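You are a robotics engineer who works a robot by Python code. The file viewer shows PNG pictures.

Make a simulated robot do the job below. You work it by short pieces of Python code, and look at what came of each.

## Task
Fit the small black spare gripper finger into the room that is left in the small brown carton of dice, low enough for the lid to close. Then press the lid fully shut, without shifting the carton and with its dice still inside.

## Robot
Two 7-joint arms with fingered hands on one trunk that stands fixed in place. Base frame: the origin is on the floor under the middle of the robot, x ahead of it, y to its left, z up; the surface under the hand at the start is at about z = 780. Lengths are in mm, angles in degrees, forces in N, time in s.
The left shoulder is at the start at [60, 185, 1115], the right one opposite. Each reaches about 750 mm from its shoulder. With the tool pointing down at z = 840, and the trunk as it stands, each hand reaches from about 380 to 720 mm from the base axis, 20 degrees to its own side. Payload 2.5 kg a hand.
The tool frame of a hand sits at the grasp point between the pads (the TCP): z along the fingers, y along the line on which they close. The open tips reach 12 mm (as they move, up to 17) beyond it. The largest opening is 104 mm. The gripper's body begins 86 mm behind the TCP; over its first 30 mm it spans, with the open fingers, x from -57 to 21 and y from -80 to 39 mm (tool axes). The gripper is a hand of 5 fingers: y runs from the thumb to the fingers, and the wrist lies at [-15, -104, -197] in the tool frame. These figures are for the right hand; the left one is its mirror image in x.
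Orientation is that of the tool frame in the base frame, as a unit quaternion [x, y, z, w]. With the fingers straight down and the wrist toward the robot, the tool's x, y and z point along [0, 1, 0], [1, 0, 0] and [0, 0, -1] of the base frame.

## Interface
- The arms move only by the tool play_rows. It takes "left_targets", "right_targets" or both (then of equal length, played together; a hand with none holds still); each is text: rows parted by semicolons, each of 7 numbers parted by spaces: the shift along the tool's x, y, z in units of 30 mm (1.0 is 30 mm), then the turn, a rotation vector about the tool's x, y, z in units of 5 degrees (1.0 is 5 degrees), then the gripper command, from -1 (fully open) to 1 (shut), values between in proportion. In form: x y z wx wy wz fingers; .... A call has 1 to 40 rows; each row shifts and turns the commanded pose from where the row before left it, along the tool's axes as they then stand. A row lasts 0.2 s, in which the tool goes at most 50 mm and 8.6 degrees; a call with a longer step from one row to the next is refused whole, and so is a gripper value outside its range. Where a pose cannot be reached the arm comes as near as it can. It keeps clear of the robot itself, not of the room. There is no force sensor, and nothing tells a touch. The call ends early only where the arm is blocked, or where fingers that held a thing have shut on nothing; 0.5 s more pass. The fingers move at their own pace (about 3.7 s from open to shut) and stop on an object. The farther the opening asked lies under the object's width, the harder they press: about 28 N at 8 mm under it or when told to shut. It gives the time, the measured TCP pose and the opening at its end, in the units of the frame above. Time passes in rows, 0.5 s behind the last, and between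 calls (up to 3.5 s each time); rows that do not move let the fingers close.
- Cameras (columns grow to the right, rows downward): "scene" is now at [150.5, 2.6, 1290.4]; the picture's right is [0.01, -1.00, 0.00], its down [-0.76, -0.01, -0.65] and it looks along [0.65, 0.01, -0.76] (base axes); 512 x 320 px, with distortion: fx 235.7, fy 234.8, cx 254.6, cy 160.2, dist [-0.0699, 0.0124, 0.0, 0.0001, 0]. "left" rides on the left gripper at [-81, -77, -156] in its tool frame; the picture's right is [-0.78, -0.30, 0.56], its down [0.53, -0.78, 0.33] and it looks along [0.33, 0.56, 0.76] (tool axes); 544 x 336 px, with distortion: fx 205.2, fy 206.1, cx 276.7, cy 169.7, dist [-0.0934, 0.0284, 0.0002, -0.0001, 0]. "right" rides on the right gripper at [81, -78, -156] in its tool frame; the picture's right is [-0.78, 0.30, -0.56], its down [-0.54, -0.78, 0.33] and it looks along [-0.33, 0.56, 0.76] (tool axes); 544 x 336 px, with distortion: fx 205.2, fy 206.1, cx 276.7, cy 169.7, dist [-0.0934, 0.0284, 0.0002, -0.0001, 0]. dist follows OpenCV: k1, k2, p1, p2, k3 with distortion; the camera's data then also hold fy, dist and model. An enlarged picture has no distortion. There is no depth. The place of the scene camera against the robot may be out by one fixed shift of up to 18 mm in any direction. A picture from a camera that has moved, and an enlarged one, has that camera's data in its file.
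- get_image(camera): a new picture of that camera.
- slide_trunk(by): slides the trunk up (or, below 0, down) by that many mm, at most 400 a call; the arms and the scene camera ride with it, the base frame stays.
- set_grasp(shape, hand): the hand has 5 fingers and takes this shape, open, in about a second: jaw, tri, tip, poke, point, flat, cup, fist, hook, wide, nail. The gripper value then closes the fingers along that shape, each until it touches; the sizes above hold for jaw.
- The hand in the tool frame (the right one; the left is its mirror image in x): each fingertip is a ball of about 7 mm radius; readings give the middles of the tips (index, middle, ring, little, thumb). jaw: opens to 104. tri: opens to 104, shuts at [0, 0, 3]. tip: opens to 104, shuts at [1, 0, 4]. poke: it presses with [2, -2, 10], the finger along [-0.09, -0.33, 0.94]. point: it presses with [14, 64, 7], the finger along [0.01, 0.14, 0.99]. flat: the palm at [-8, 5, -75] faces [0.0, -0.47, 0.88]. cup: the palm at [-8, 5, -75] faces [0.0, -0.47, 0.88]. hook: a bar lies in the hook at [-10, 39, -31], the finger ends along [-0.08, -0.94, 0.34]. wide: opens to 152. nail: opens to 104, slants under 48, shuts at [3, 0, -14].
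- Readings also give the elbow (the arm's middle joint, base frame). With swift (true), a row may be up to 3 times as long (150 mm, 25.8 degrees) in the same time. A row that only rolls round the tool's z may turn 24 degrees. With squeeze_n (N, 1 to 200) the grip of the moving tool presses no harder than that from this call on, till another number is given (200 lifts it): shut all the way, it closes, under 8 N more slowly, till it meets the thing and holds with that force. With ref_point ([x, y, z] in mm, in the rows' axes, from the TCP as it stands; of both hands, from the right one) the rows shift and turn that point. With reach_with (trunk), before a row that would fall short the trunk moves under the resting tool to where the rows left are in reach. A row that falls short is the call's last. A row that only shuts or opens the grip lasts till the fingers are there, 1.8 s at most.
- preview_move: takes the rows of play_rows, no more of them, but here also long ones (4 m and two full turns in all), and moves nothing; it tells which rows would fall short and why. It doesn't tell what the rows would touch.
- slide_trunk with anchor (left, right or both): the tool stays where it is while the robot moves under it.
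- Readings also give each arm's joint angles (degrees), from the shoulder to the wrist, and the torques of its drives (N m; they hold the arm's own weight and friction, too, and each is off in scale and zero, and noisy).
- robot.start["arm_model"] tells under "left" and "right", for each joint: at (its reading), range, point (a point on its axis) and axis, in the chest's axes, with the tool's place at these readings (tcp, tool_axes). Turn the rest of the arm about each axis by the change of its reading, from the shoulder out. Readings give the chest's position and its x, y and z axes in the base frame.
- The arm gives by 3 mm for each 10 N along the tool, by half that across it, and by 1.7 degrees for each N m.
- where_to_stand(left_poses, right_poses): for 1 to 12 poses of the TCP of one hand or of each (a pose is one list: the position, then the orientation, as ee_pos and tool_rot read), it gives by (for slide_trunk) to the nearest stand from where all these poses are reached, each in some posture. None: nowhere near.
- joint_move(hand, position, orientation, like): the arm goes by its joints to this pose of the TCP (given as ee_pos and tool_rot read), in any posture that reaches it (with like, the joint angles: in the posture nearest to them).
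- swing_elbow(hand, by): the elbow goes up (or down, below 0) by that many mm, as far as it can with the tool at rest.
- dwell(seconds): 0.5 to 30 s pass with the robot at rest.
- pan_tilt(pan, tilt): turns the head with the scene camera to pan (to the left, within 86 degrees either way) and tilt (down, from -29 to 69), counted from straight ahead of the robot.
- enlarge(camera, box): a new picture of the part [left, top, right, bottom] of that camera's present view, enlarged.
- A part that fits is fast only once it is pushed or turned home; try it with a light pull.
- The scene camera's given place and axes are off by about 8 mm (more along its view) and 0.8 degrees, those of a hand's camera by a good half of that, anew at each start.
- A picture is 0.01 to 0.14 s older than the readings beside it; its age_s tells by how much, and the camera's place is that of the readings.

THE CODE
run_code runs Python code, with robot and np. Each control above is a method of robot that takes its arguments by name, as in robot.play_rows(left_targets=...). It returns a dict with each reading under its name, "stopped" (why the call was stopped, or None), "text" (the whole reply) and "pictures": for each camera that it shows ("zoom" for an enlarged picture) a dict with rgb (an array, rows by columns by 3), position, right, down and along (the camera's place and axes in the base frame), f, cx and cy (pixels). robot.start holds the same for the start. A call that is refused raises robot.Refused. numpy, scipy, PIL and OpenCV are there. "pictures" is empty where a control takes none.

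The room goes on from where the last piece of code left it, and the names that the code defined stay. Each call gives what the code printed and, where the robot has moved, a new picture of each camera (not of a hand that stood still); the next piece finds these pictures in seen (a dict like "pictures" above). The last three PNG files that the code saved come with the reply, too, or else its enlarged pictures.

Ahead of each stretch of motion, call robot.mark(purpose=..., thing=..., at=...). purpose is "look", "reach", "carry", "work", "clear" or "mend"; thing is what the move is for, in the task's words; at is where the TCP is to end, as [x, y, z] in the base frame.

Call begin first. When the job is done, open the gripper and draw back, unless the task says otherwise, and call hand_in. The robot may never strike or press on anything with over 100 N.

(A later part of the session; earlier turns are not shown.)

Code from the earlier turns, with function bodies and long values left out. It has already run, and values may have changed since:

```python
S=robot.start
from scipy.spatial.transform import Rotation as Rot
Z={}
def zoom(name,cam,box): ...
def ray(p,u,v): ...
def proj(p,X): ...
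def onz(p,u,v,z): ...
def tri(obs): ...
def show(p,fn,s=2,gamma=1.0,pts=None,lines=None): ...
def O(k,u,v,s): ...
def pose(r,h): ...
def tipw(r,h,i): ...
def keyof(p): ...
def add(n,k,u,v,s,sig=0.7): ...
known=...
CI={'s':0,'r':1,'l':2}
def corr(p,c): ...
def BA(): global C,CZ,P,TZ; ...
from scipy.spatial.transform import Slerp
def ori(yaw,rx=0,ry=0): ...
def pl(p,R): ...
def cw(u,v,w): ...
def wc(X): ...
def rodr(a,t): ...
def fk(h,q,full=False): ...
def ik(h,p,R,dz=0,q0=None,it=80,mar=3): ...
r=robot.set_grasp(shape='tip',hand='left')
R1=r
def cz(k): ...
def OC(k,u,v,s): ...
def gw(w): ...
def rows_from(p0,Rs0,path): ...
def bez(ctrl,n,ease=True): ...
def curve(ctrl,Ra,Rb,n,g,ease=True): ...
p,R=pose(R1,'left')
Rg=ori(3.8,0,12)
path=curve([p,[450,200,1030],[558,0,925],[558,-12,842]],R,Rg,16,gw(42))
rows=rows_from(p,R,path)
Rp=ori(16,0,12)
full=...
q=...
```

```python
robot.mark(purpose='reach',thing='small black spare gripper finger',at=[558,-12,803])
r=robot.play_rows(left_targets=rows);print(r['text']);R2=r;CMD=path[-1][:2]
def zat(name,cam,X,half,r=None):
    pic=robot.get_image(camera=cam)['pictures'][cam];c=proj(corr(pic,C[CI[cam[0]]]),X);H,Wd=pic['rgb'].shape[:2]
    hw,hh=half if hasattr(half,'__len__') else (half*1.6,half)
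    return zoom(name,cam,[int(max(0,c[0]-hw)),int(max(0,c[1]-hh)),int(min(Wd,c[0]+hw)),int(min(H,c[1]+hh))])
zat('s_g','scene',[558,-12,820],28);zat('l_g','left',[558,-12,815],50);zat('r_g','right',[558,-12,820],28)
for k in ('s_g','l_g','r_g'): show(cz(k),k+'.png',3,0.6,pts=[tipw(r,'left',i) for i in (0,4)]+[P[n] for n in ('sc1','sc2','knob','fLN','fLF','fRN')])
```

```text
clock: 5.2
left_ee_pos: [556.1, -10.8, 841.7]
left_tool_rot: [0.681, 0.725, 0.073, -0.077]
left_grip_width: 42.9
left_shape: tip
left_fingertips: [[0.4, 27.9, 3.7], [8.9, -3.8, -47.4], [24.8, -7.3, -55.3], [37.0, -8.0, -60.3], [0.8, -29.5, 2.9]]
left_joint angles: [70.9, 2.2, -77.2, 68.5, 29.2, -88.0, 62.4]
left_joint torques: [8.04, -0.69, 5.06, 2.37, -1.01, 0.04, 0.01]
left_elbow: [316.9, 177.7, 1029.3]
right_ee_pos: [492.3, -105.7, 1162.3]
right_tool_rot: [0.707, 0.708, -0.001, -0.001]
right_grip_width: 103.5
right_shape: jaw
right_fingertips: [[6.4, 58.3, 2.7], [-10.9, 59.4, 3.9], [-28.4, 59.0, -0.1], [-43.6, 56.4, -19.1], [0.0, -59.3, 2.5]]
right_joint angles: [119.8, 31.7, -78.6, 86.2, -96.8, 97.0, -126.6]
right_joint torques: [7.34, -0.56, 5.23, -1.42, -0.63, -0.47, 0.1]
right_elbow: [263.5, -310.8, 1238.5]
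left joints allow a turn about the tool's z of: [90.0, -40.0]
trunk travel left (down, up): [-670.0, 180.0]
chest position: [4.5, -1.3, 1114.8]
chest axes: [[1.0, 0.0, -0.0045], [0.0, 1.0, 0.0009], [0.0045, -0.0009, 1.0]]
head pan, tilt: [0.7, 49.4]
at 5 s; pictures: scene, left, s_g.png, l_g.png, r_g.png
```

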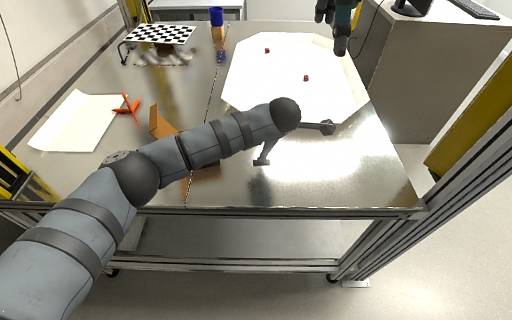

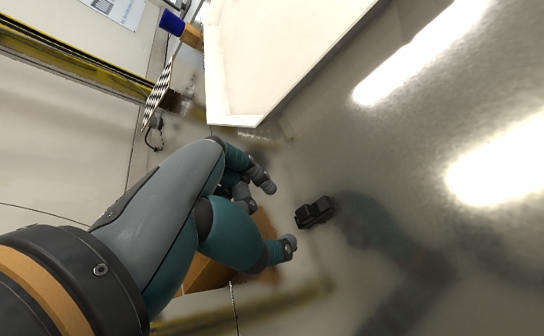

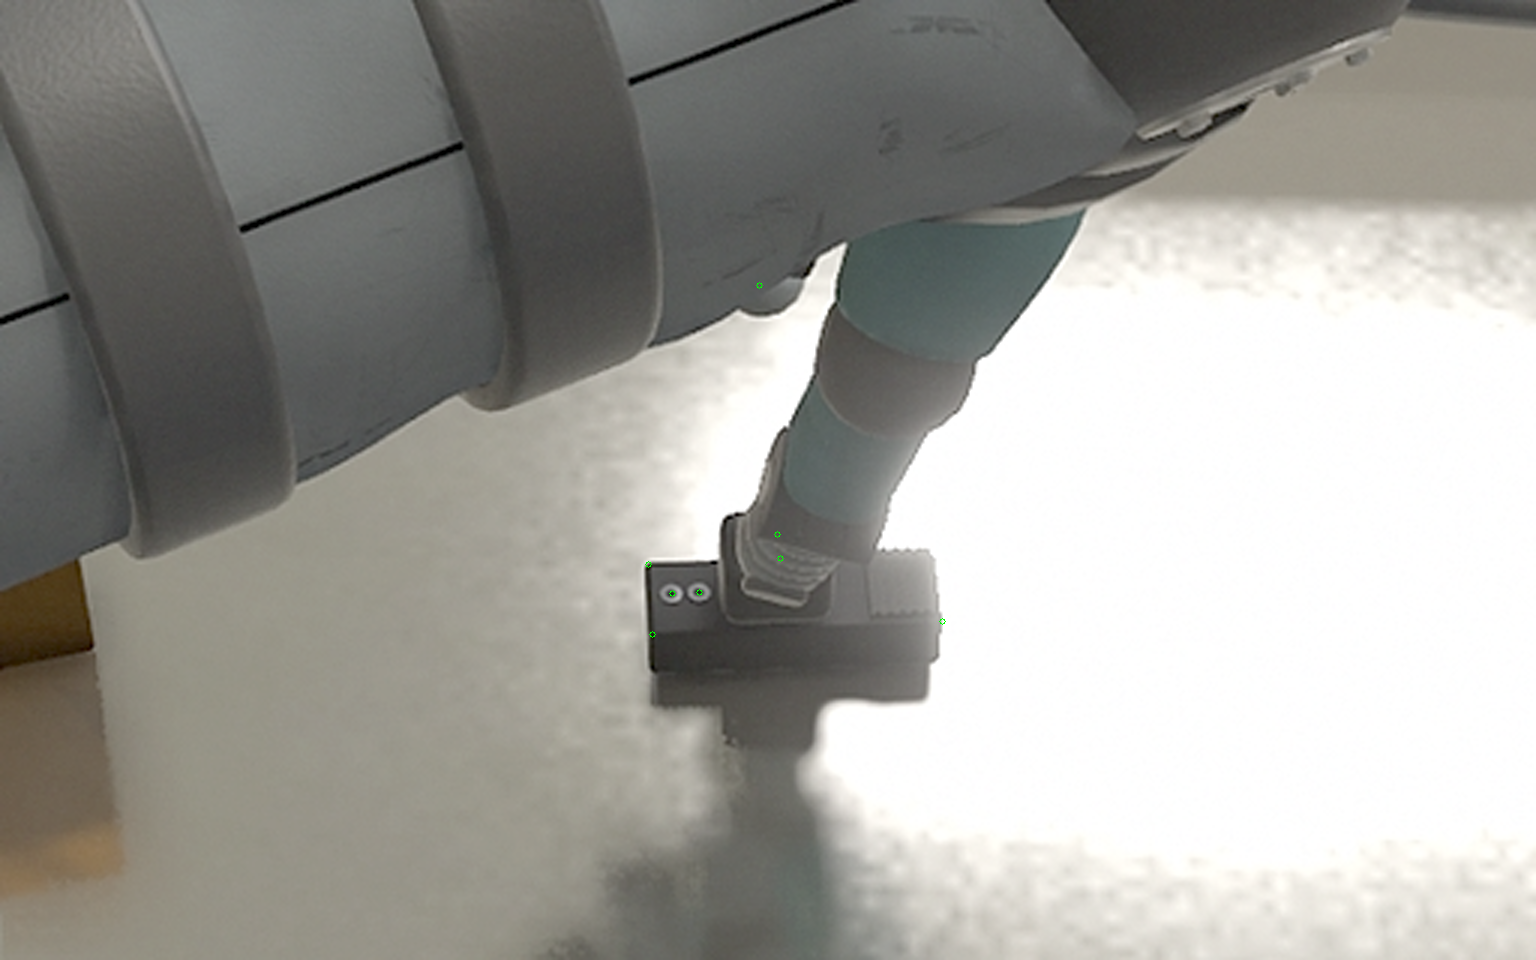

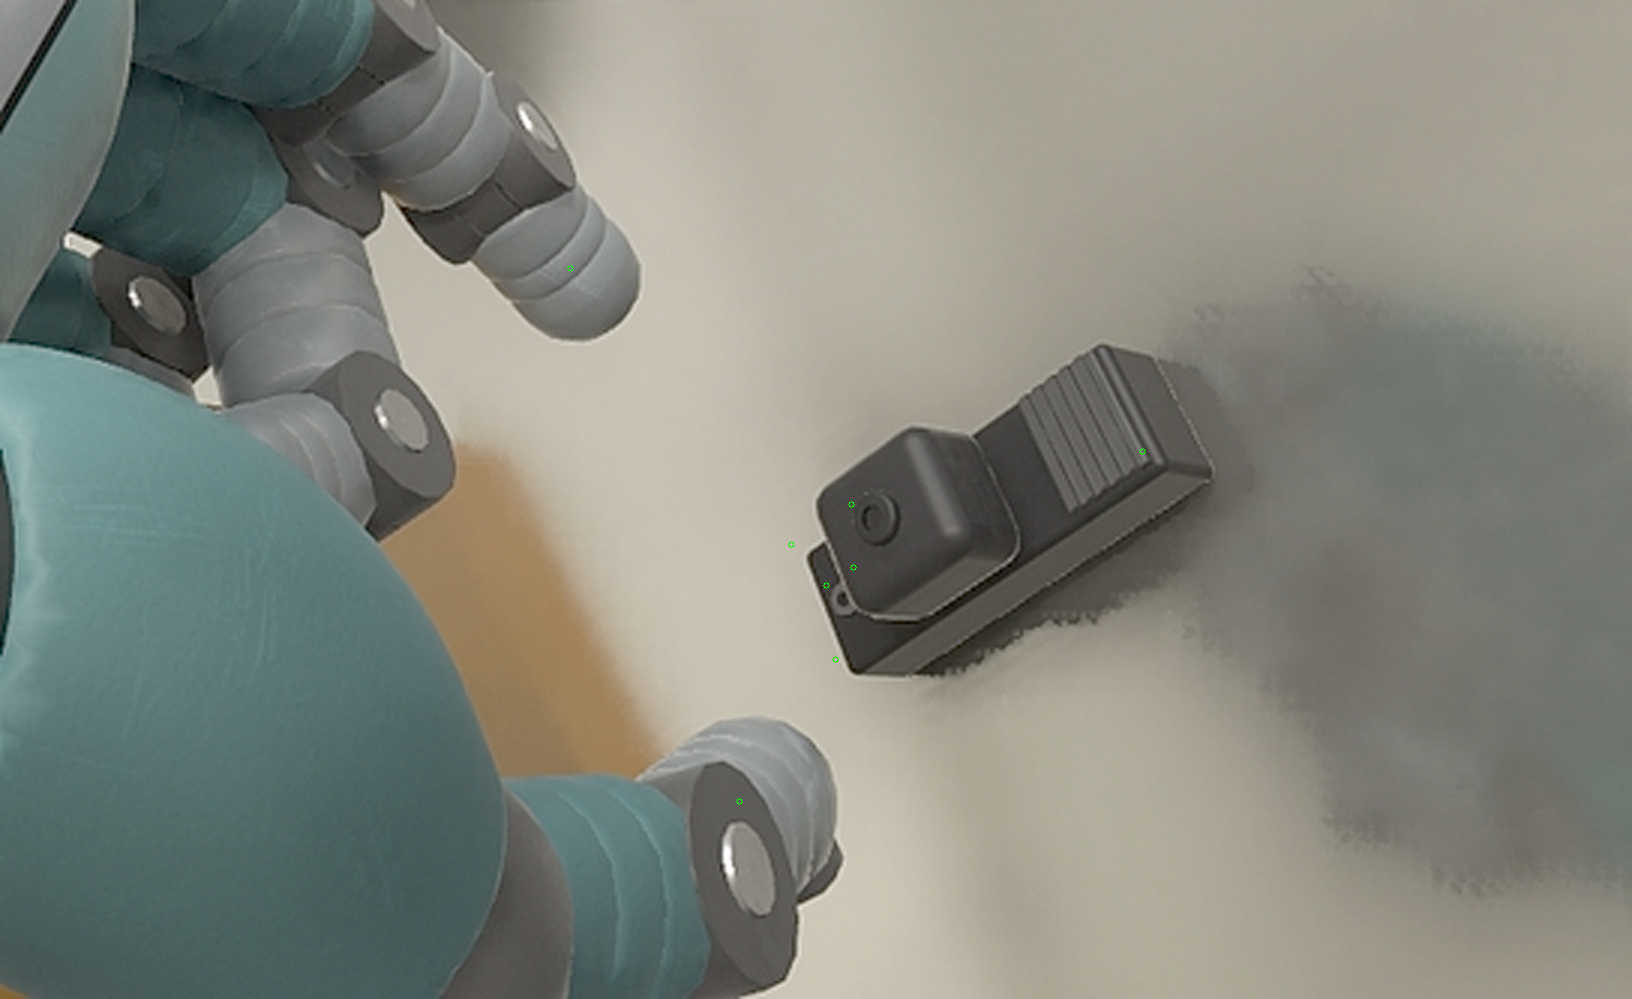

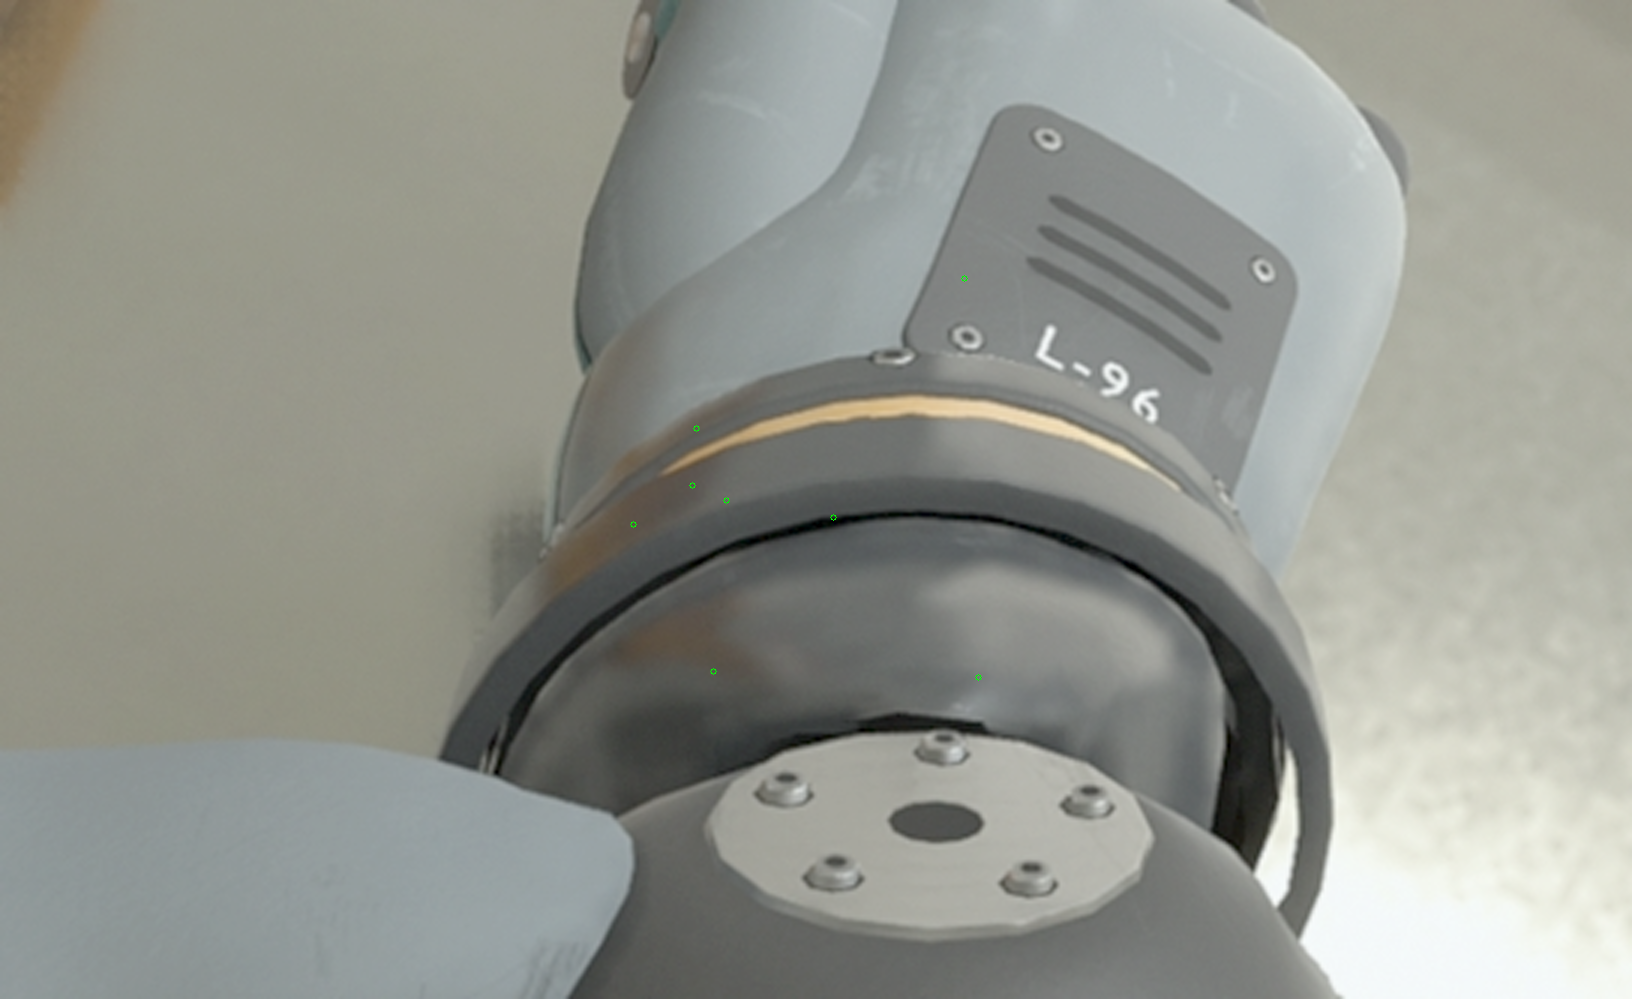

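```python
for a in [('knob','l_g',874,517,3),('sc1','l_g',843,599,3),('fLN','l_g',852,672,3,1),('fLF','l_g',808,556,3,1),('fRN','l_g',1161,467,3,1.2),
 ('li2','l_g',579,281,3,1.2),('li2','s_g',763,282,3,1.2),('sc1','s_g',671,593,3),('sc2','s_g',699,592,3),('FNb','s_g',94,650,3)]: add(*a)
g=robot.get_image(camera='left');print(g['text'],g['pictures']['left']['position'],Z['l_g']['position'],pose(R2,'left')[0]+pose(R2,'left')[1].apply(pose(S,'left')[1].inv().apply(S['pictures']['left']['position']-pose(S,'left')[0])))
known['li2']=tipw(R2,'left',0)
zoom('l_g2','left',[125,40,275,150]);zoom('l_g3','left',[165,200,290,310])
sd=BA()
for n in ['HN','HF','FN','FF','FNb','knob','sc1','fLN','fLF','fRN','li2']: print(n,P[n],sd[n])
for k in ('l_g2','l_g3'): show(cz(k),k+'.png',3,0.6,pts=[P[n] for n in ('cbNR','cbFR','cbNL','HNb','FNb','FN','HN')])
```

```text
taken [ 484.9 -127.5  977. ] [ 484.9 -127.5  977. ] [ 486.4 -126.6  977.1]
[[ 0.96  8.03 -9.3  -0.15 -0.01 -0.22]
 [-5.31 -1.88  6.03  0.05 -0.12 -0.57]
 [ 0.26 -3.57 -0.37  0.19  0.22  0.13]] 
 [[1.39 1.23 0.87 0.15 0.14 0.12]
 [0.97 0.77 1.12 0.13 0.16 0.14]
 [0.63 0.79 1.05 0.18 0.14 0.1 ]]
table 782.0169474912301 0.8824654611853948 cost 22.657471561635802 worst [(np.float64(1.0), ('otip', 's_hl')), (np.float64(1.1), ('lidN', 's_b')), (np.float64(1.3), ('HF', 's_b')), (np.float64(1.7), ('HN', 'l_b')), (np.float64(1.8), ('HN', 's_b'))]
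HN [525.1 195.2 845.9] [0.9 0.6 0.9]
HF [618.4 221.4 846.2] [1.2 0.9 1.4]
FN [552.6 100.1 845.7] [0.8 0.5 0.9]
FF [645.6 126.6 845.4] [0.9 0.6 1. ]
FNb [552.4 100.2 781.8] [0.9 0.6 0.9]
knob [557.3 -11.7 806.8] [0.8 0.6 0.8]
sc1 [556.1   5.4 793.4] [0.8 0.6 0.8]
fLN [548.5   8.3 792. ] [0.8 0.6 0.8]
fLF [563.3   9.4 792. ] [0.8 0.6 0.8]
fRN [551.5 -38.4 792.7] [0.8 0.6 0.9]
li2 [583.3  -8.1 838.3] [0.6 0.6 0.6]
at 5 s; pictures: l_g2.png, l_g3.png
```

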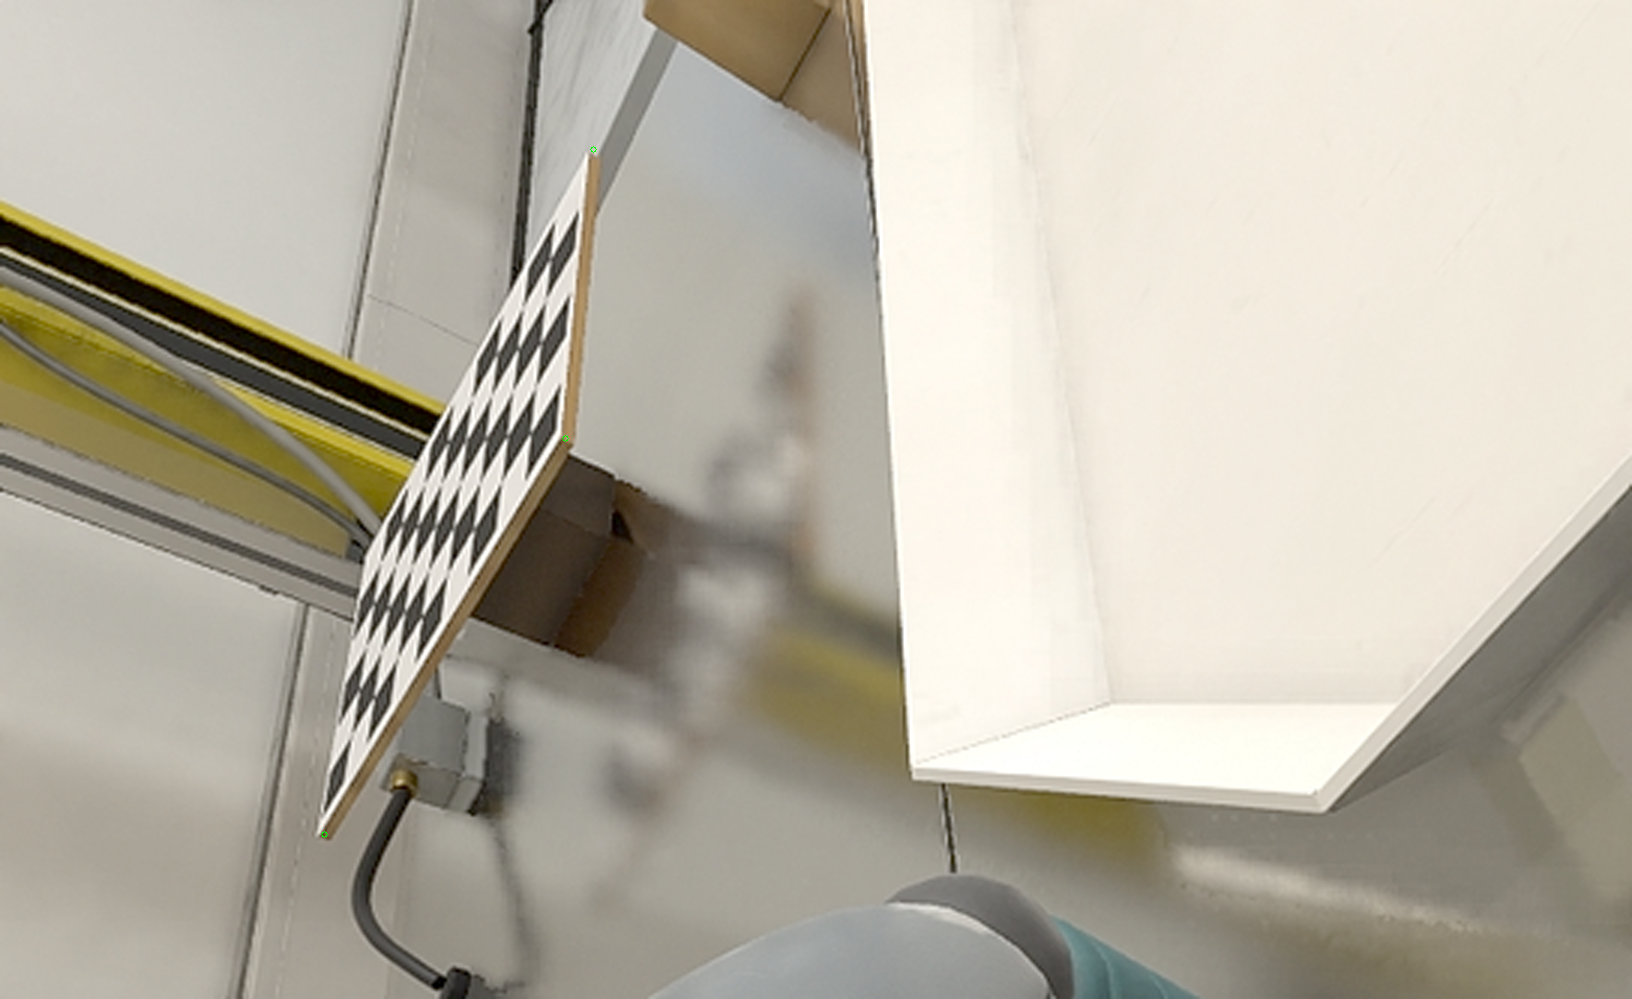

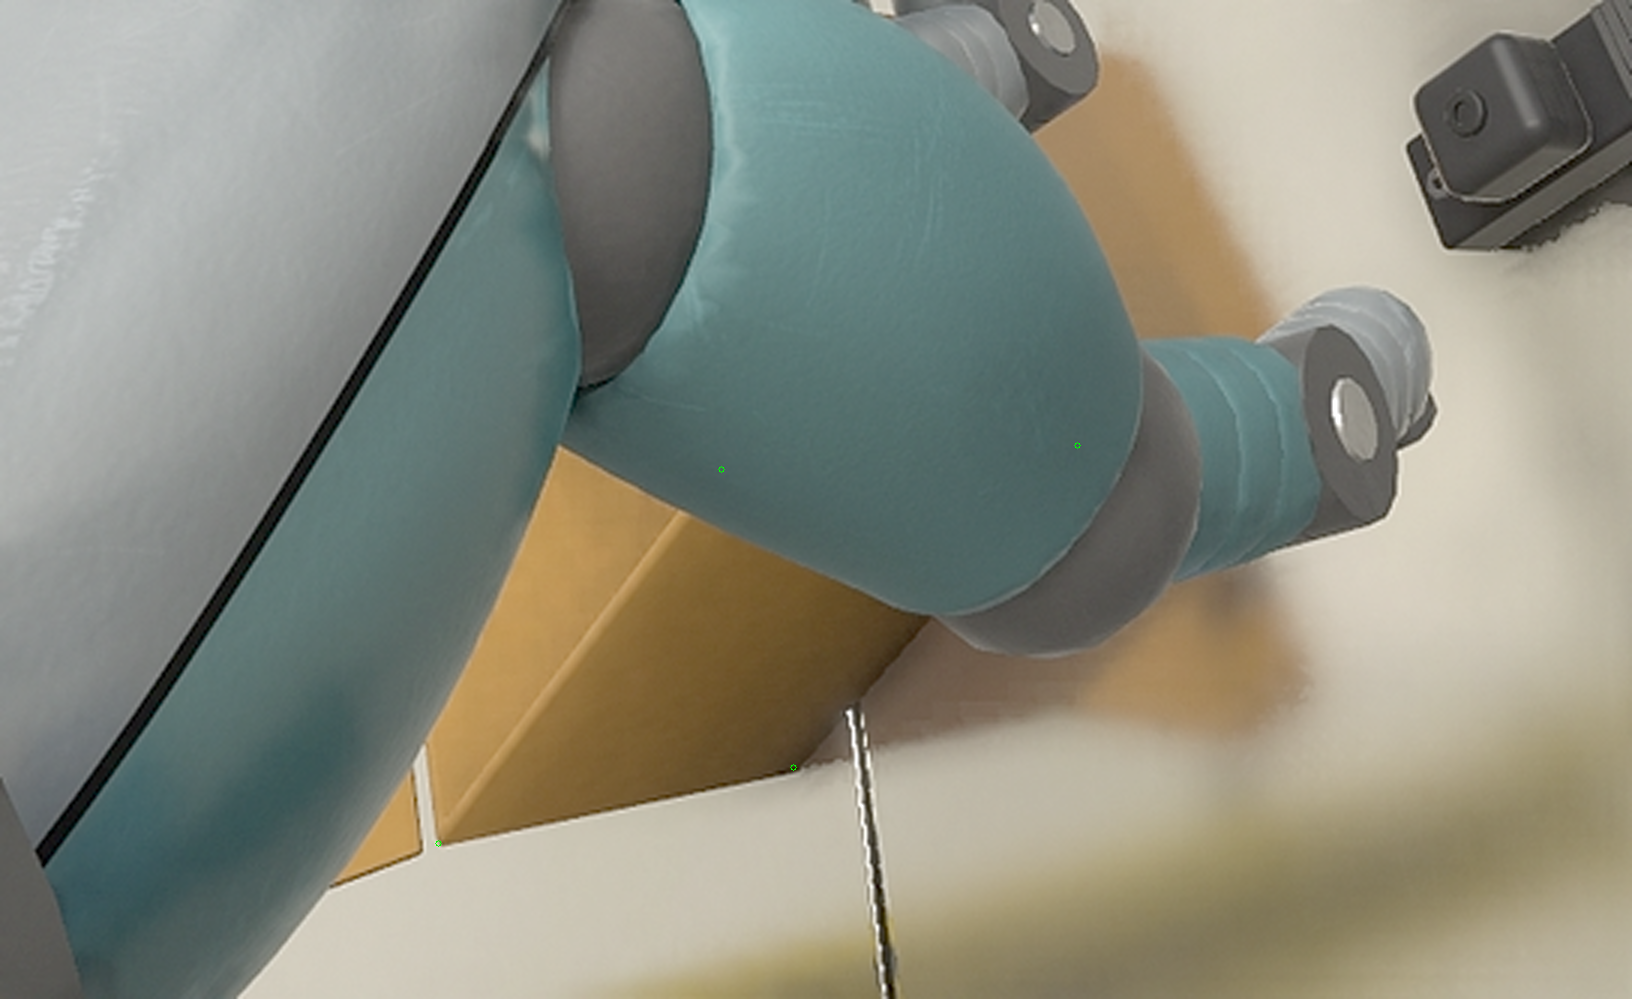

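```python
def mount(r,pic,h='left'):
    p,R=pose(r,h);A=np.stack([pic['right'],pic['down'],pic['along']],1);return R.inv().apply(pic['position']-p),R.inv()*Rot.from_matrix(A)
print(R2['pictures'].keys())
for r_,pic in [(S,S['pictures']['left']),(R1,Z['l_h2']),(R2,Z['l_g']),(R2,seen['left'] if 'left' in seen else Z['l_g'])]+([(R2,R2['pictures']['left'])] if 'left' in R2['pictures'] else []):
    t,Rm=mount(r_,pic);print(t,np.degrees(Rm.as_rotvec()))
for a in [('HN','l_g3',439,846,3),('HNb','l_g3',796,772,3),('cbNR','l_g2',564,440,3),('cbFR','l_g2',589,153,3),('cbNL','l_g2',318,833,3)]: add(*a)
sd=BA()
cc=(P['HN']+P['HF']+P['FN']+P['FF'])/4;cc[2]=TZ;print(cc,P['knob'])
print(np.degrees((pose(R2,'left')[1].inv()*Rg).as_rotvec()))
```

```text
dict_keys([])
[ -80.1  -76.6 -155.9] [ -38.7  -38.6 -143.5]
[ -79.8  -76.8 -155.9] [ -38.6  -38.5 -143.4]
[ -81.   -78.2 -156. ] [ -38.6  -38.6 -143.7]
[ -81.   -78.2 -156. ] [ -38.6  -38.6 -143.7]
[[ 0.85  8.12 -9.34 -0.14 -0.   -0.21]
 [-5.28 -1.93  6.07  0.02 -0.12 -0.56]
 [ 0.07 -3.51 -0.2   0.2   0.27  0.16]] 
 [[1.11 1.17 0.86 0.14 0.11 0.12]
 [0.88 0.74 1.03 0.11 0.14 0.13]
 [0.53 0.66 0.82 0.15 0.1  0.09]]
table 781.9585891821845 0.8440155649008192 cost 24.569930475191434 worst [(np.float64(1.1), ('lidN', 's_b')), (np.float64(1.2), ('cbNL', 's_hl')), (np.float64(1.3), ('HF', 's_b')), (np.float64(1.6), ('HN', 'l_b')), (np.float64(1.8), ('HN', 's_b'))]
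[585.4 160.8 782. ] [557.2 -11.7 806.8]
[ 0.1 -0.2 -0.2]
at 5 s; pictures: none, as the robot has not moved
```

```python
p=np.array([555.5,-11,841.7]);tg=np.array([558,-13.3,801.8])
path=curve([p,tg+[0,0,15],tg],Rg,Rg,5,gw(40))+[(tg,Rg,1.0)]
r=robot.play_rows(left_targets=rows_from(p,Rg,path),squeeze_n=10);print(r['text']);R3=r
zat('s_g4','scene',[558,-12,805],22);zat('l_g4','left',[558,-12,812],50)
for k in ('s_g4','l_g4'): show(cz(k),k+'.png',3,0.6,pts=[tipw(r,'left',i) for i in (0,4)]+[P[n] for n in ('sc1','sc2','knob','fLN','fLF','fRN')])
```

```text
clock: 8.9
left_ee_pos: [558.2, -12.4, 801.8]
left_tool_rot: [0.681, 0.725, 0.073, -0.077]
left_grip_width: 11.9
left_shape: tip
left_fingertips: [[-0.4, 9.6, 4.5], [9.2, -2.4, -52.0], [24.5, -6.8, -60.4], [36.2, -6.9, -65.0], [-0.1, -15.1, 2.6]]
left_joint angles: [67.1, 0.5, -78.8, 63.0, 26.2, -82.4, 63.2]
left_joint torques: [8.32, -1.31, 4.4, 2.48, -1.11, 0.1, -0.01]
left_elbow: [310.9, 168.0, 1013.2]
right_ee_pos: [492.3, -105.7, 1162.3]
right_tool_rot: [0.707, 0.708, -0.001, -0.001]
right_grip_width: 103.5
right_shape: jaw
right_fingertips: [[6.4, 58.3, 2.7], [-10.9, 59.4, 3.9], [-28.4, 59.0, -0.1], [-43.6, 56.4, -19.1], [0.0, -59.3, 2.5]]
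right_joint angles: [119.8, 31.7, -78.6, 86.2, -96.8, 97.0, -126.6]
right_joint torques: [7.37, -0.73, 5.6, -1.34, -0.61, -0.49, 0.11]
right_elbow: [263.5, -310.8, 1238.5]
left joints allow a turn about the tool's z of: [80.0, -30.0]
trunk travel left (down, up): [-670.0, 180.0]
chest position: [4.5, -1.3, 1114.7]
chest axes: [[1.0, 0.0, -0.0045], [0.0, 1.0, 0.0009], [0.0045, -0.0009, 1.0]]
head pan, tilt: [0.7, 49.4]
at 9 s; pictures: scene, left, s_g4.png, l_g4.png
```

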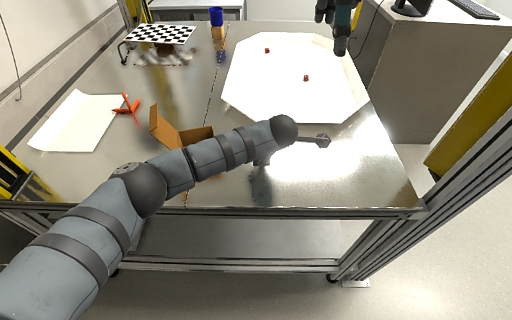

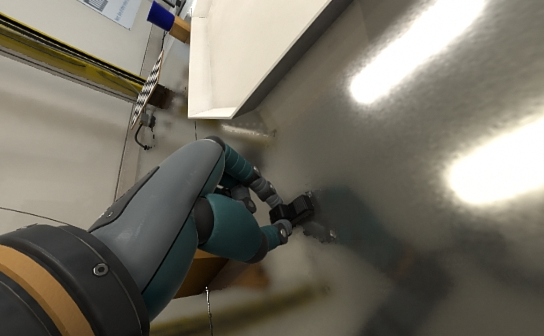

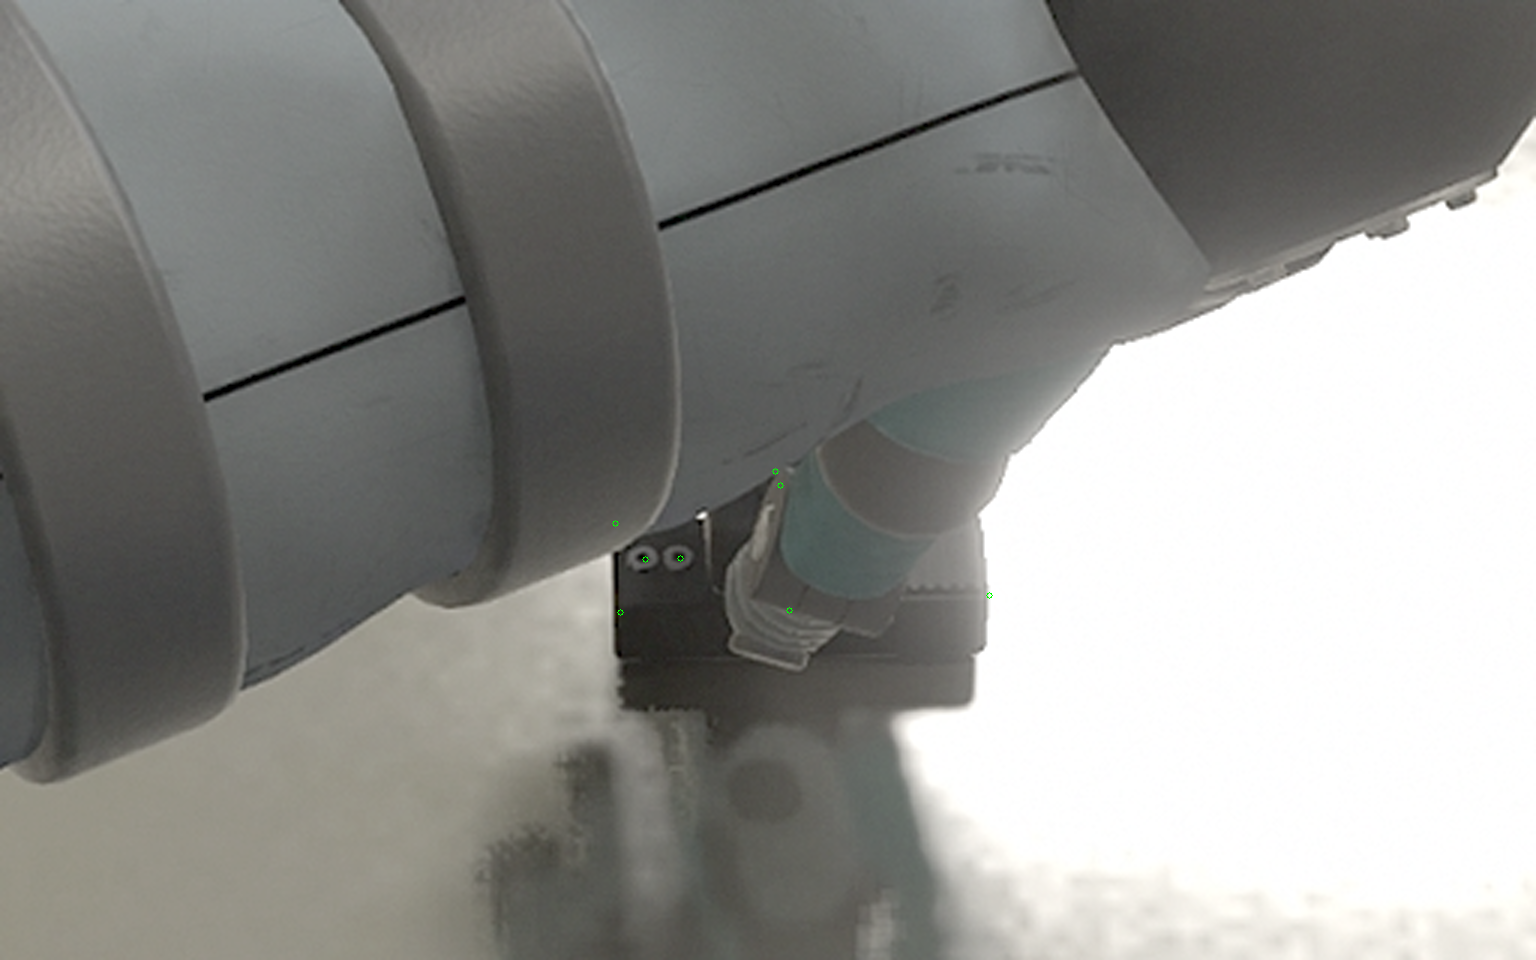

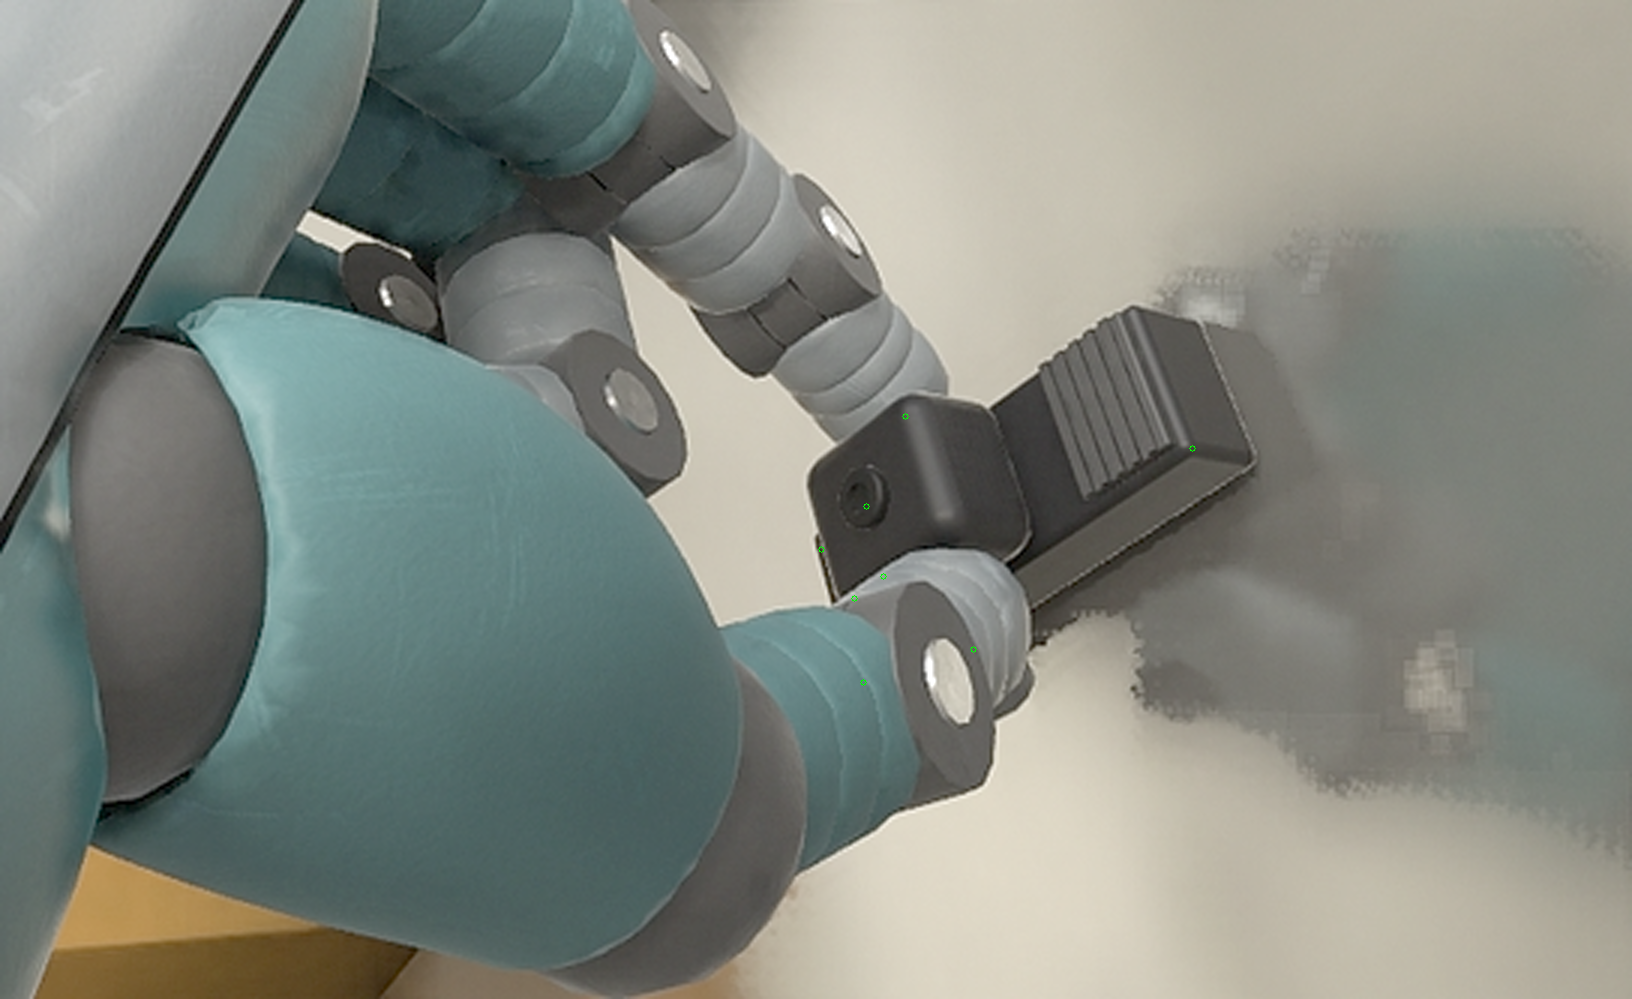

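```python
p=np.array([558.1,-12.7,801.8]);tg=cw(-1,0,95)
path=curve([p,p+[0,0,105],cw(-6,-50,135),tg],Rg,Rp,14,1.0)
for x,_,_ in path: print(wc(x),end=' ')
robot.mark(purpose='carry',thing='small black spare gripper finger',at=[round(float(a)) for a in cw(-1,0,22.5)])
r=robot.play_rows(left_targets=rows_from(p,Rg,path));print(r['text']);R4=r
def boxlines(h=63.6,a=48.3,b=49.4):
    c=[cw(-a,-b,h),cw(a,-b,h),cw(a,b,h),cw(-a,b,h)];return [(c[i],c[(i+1)%4]) for i in range(4)]
zat('l_c','left',cw(0,0,60),70);zat('s_c','scene',cw(0,0,60),35);zat('r_c','right',cw(0,0,60),40)
for k in ('l_c','s_c','r_c'): show(cz(k),k+'.png',3 if k=='l_c' else 2,0.6,pts=[tipw(r,'left',i) for i in (0,4)]+[P[n] for n in ('p1','p2a','p2b','p6','HN','HF','FN','FF','FNb')])
```

```text
[ -74.  -159.1   26.6] [ -73.4 -158.1   38. ] [ -71.5 -155.    52.9] [ -67.6 -148.6   69.7] [ -61.3 -137.7   86.1] [ -52.6 -122.6   99.9] [ -42.6 -104.3  109.7] [-32.2 -84.4 115.2] [-22.6 -64.4 116.6] [-14.3 -45.5 114.8] [ -8.  -28.7 110.5] [ -3.9 -15.1 104.7] [-1.7 -5.4 99. ] [-1.  0. 95.] clock: 12.2
left_ee_pos: [584.6, 159.5, 878.9]
left_tool_rot: [0.599, 0.794, 0.065, -0.082]
left_grip_width: 11.5
left_shape: tip
left_fingertips: [[-0.4, 9.6, 4.5], [9.4, -2.1, -57.9], [24.8, -4.1, -66.8], [37.2, -5.9, -70.3], [-0.1, -15.1, 2.6]]
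left_joint angles: [73.0, 25.3, -70.6, 77.6, 34.1, -89.6, 57.6]
left_joint torques: [9.05, -0.06, 5.35, 1.28, -1.08, 0.11, -0.02]
left_elbow: [300.9, 282.2, 1047.0]
right_ee_pos: [492.3, -102.7, 1161.8]
right_tool_rot: [0.707, 0.707, -0.001, -0.001]
right_grip_width: 103.5
right_shape: jaw
right_fingertips: [[6.4, 58.3, 2.7], [-10.9, 59.4, 3.9], [-28.4, 59.0, -0.1], [-43.6, 56.4, -19.1], [0.0, -59.3, 2.5]]
right_joint angles: [119.8, 31.7, -78.6, 86.2, -96.8, 97.0, -126.6]
right_joint torques: [7.29, -1.03, 5.55, -1.33, -0.56, -0.49, 0.08]
right_elbow: [263.5, -310.8, 1238.5]
left joints allow a turn about the tool's z of: [90.0, -60.0]
trunk travel left (down, up): [-670.0, 180.0]
chest position: [5.0, -0.0, 1114.7]
chest axes: [[1.0, 0.0, -0.0046], [0.0, 1.0, 0.0], [0.0046, 0.0, 1.0]]
head pan, tilt: [0.7, 49.4]
at 12 s; pictures: scene, left, l_c.png, s_c.png, r_c.png
```

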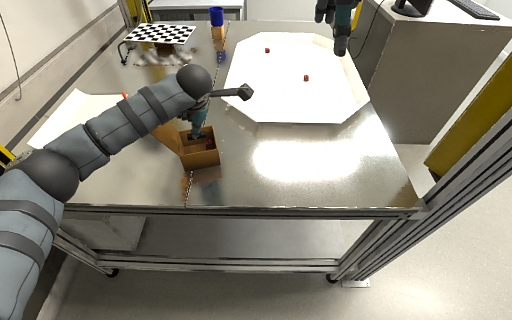

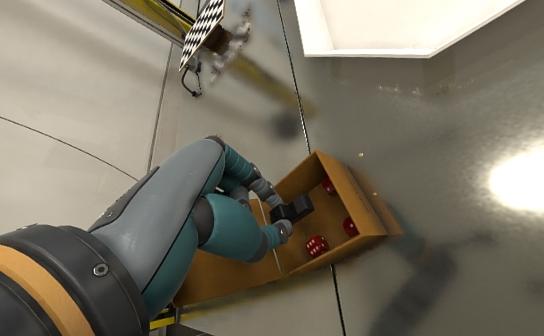

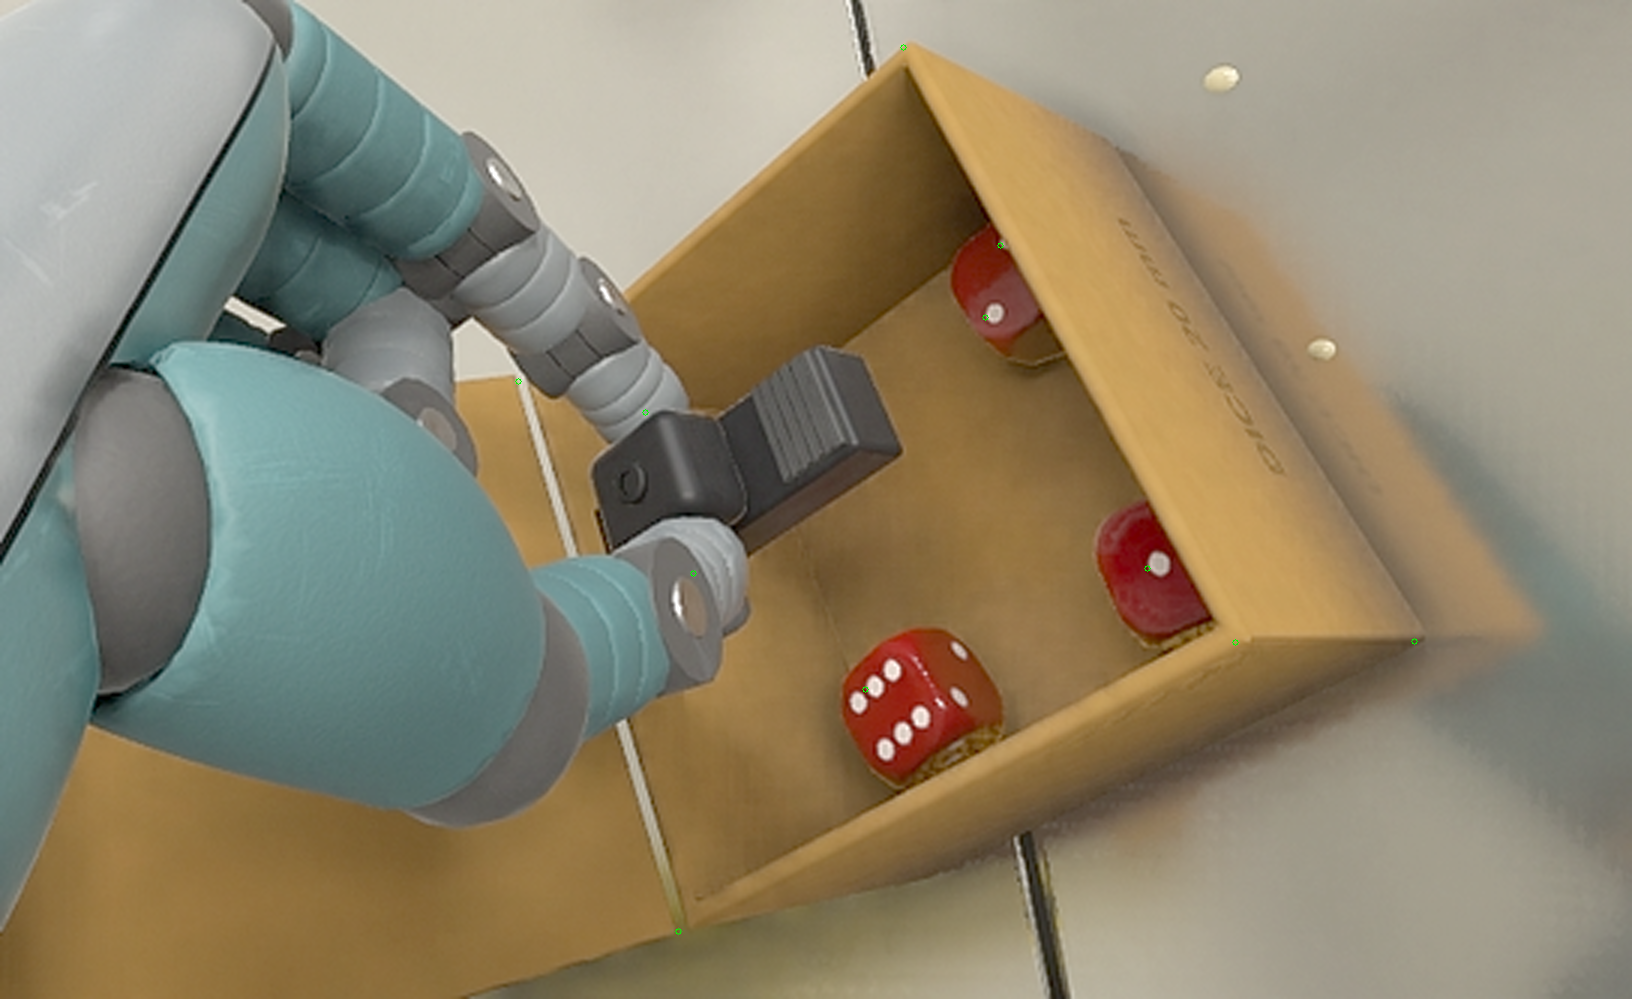

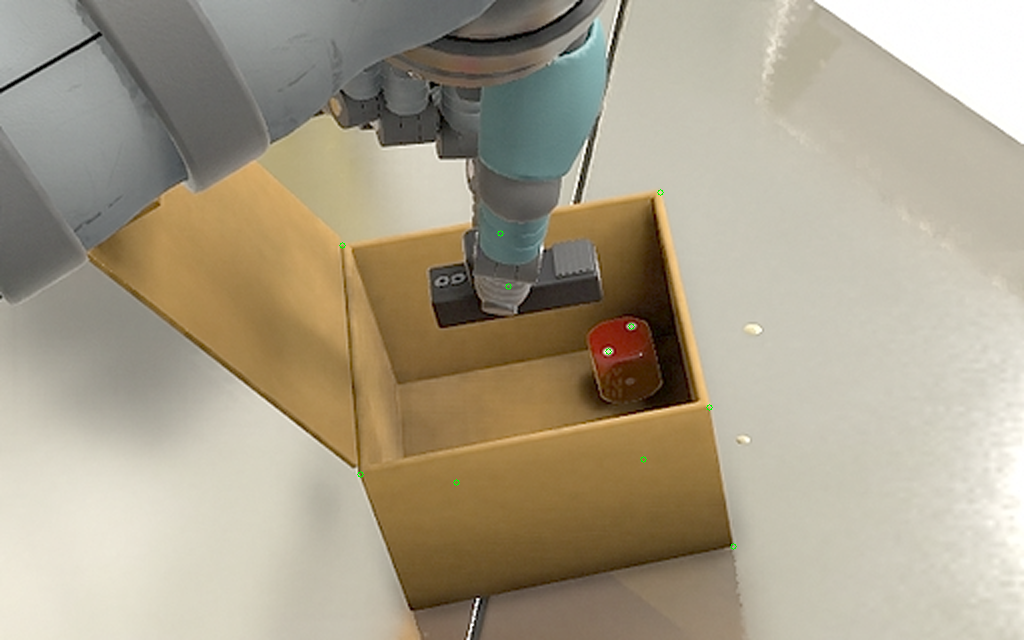

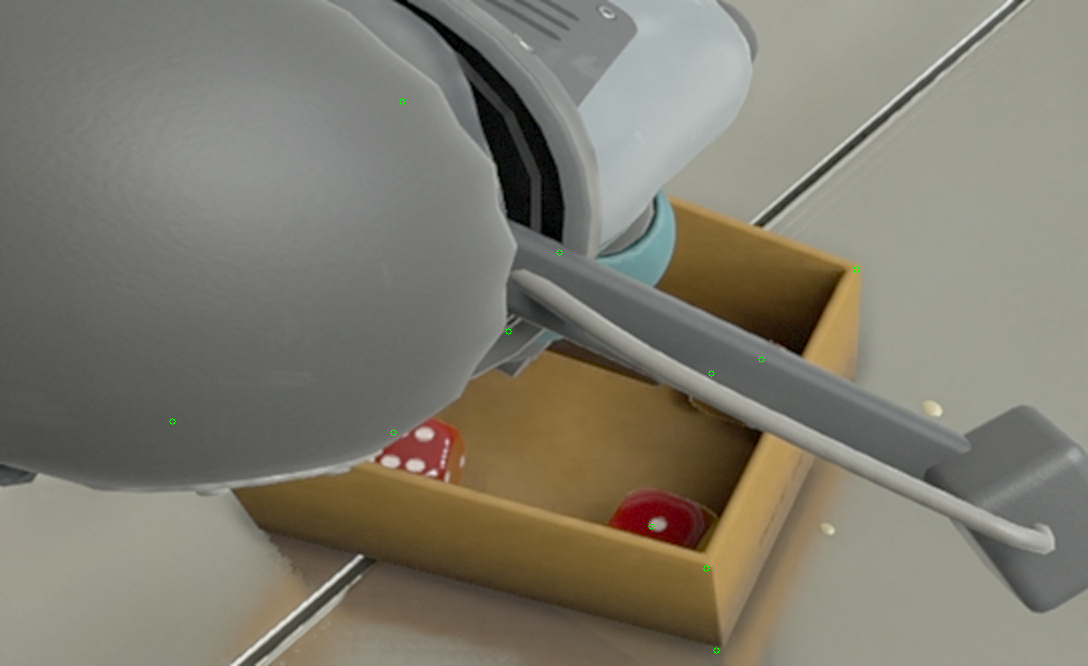

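```python
def tcp_est(r,pic):
    p,R=pose(r,'left');return (p+pic['position']-R.apply([-80.6,-77.3,-156]))/2
p=tcp_est(R4,Z['l_c']);print(p,wc(p),np.degrees((pose(R4,'left')[1].inv()*Rp).as_rotvec()))
tg=cw(2,-0.5,22.6)
path=curve([p,cw(2,-0.5,70),tg],Rp,Rp,9,1.0)
r=robot.play_rows(left_targets=rows_from(p,Rp,path));print(r['text'][:520]);R5=r
zat('l_c2','left',cw(0,0,40),80);zat('s_c2','scene',cw(0,0,50),30)
print(wc(tcp_est(r,Z['l_c2'])))
for k in ('l_c2','s_c2'): show(cz(k),k+'.png',3 if k=='l_c2' else 2,0.6,pts=[tipw(r,'left',i) for i in (0,4)]+[P[n] for n in ('p1','p2a','p2b','p6','HN','HF','FN','FF','FNb','crumb1','crumb2')])
```

```text
[584.6 159.5 879.1] [-1.2 -1.  97.2] [ 0.3 -0.  -0. ]
clock: 14.3
left_ee_pos: [588.3, 161.4, 805.9]
left_tool_rot: [0.599, 0.794, 0.065, -0.082]
left_grip_width: 11.5
left_shape: tip
left_fingertips: [[-0.4, 9.6, 4.5], [9.4, -2.1, -57.9], [24.8, -4.1, -66.8], [37.2, -5.9, -70.3], [-0.1, -15.1, 2.6]]
left_joint angles: [65.6, 22.9, -72.8, 70.7, 28.3, -80.1, 60.2]
left_joint torques: [6.78, -0.3, 3.92, 1.11, -0.7, 0.43, 0.09]
left_elbow: [294.9, 271.1, 1014.2]
right_ee_pos: [491.6, -104.6, 1162.8]
right_tool_rot: [0.707, 0.708, -0.001, -0.001]
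right_grip_width: 103.5
r
[ 2.5 -0.8 23.4]
at 14 s; pictures: scene, left, l_c2.png, s_c2.png
```

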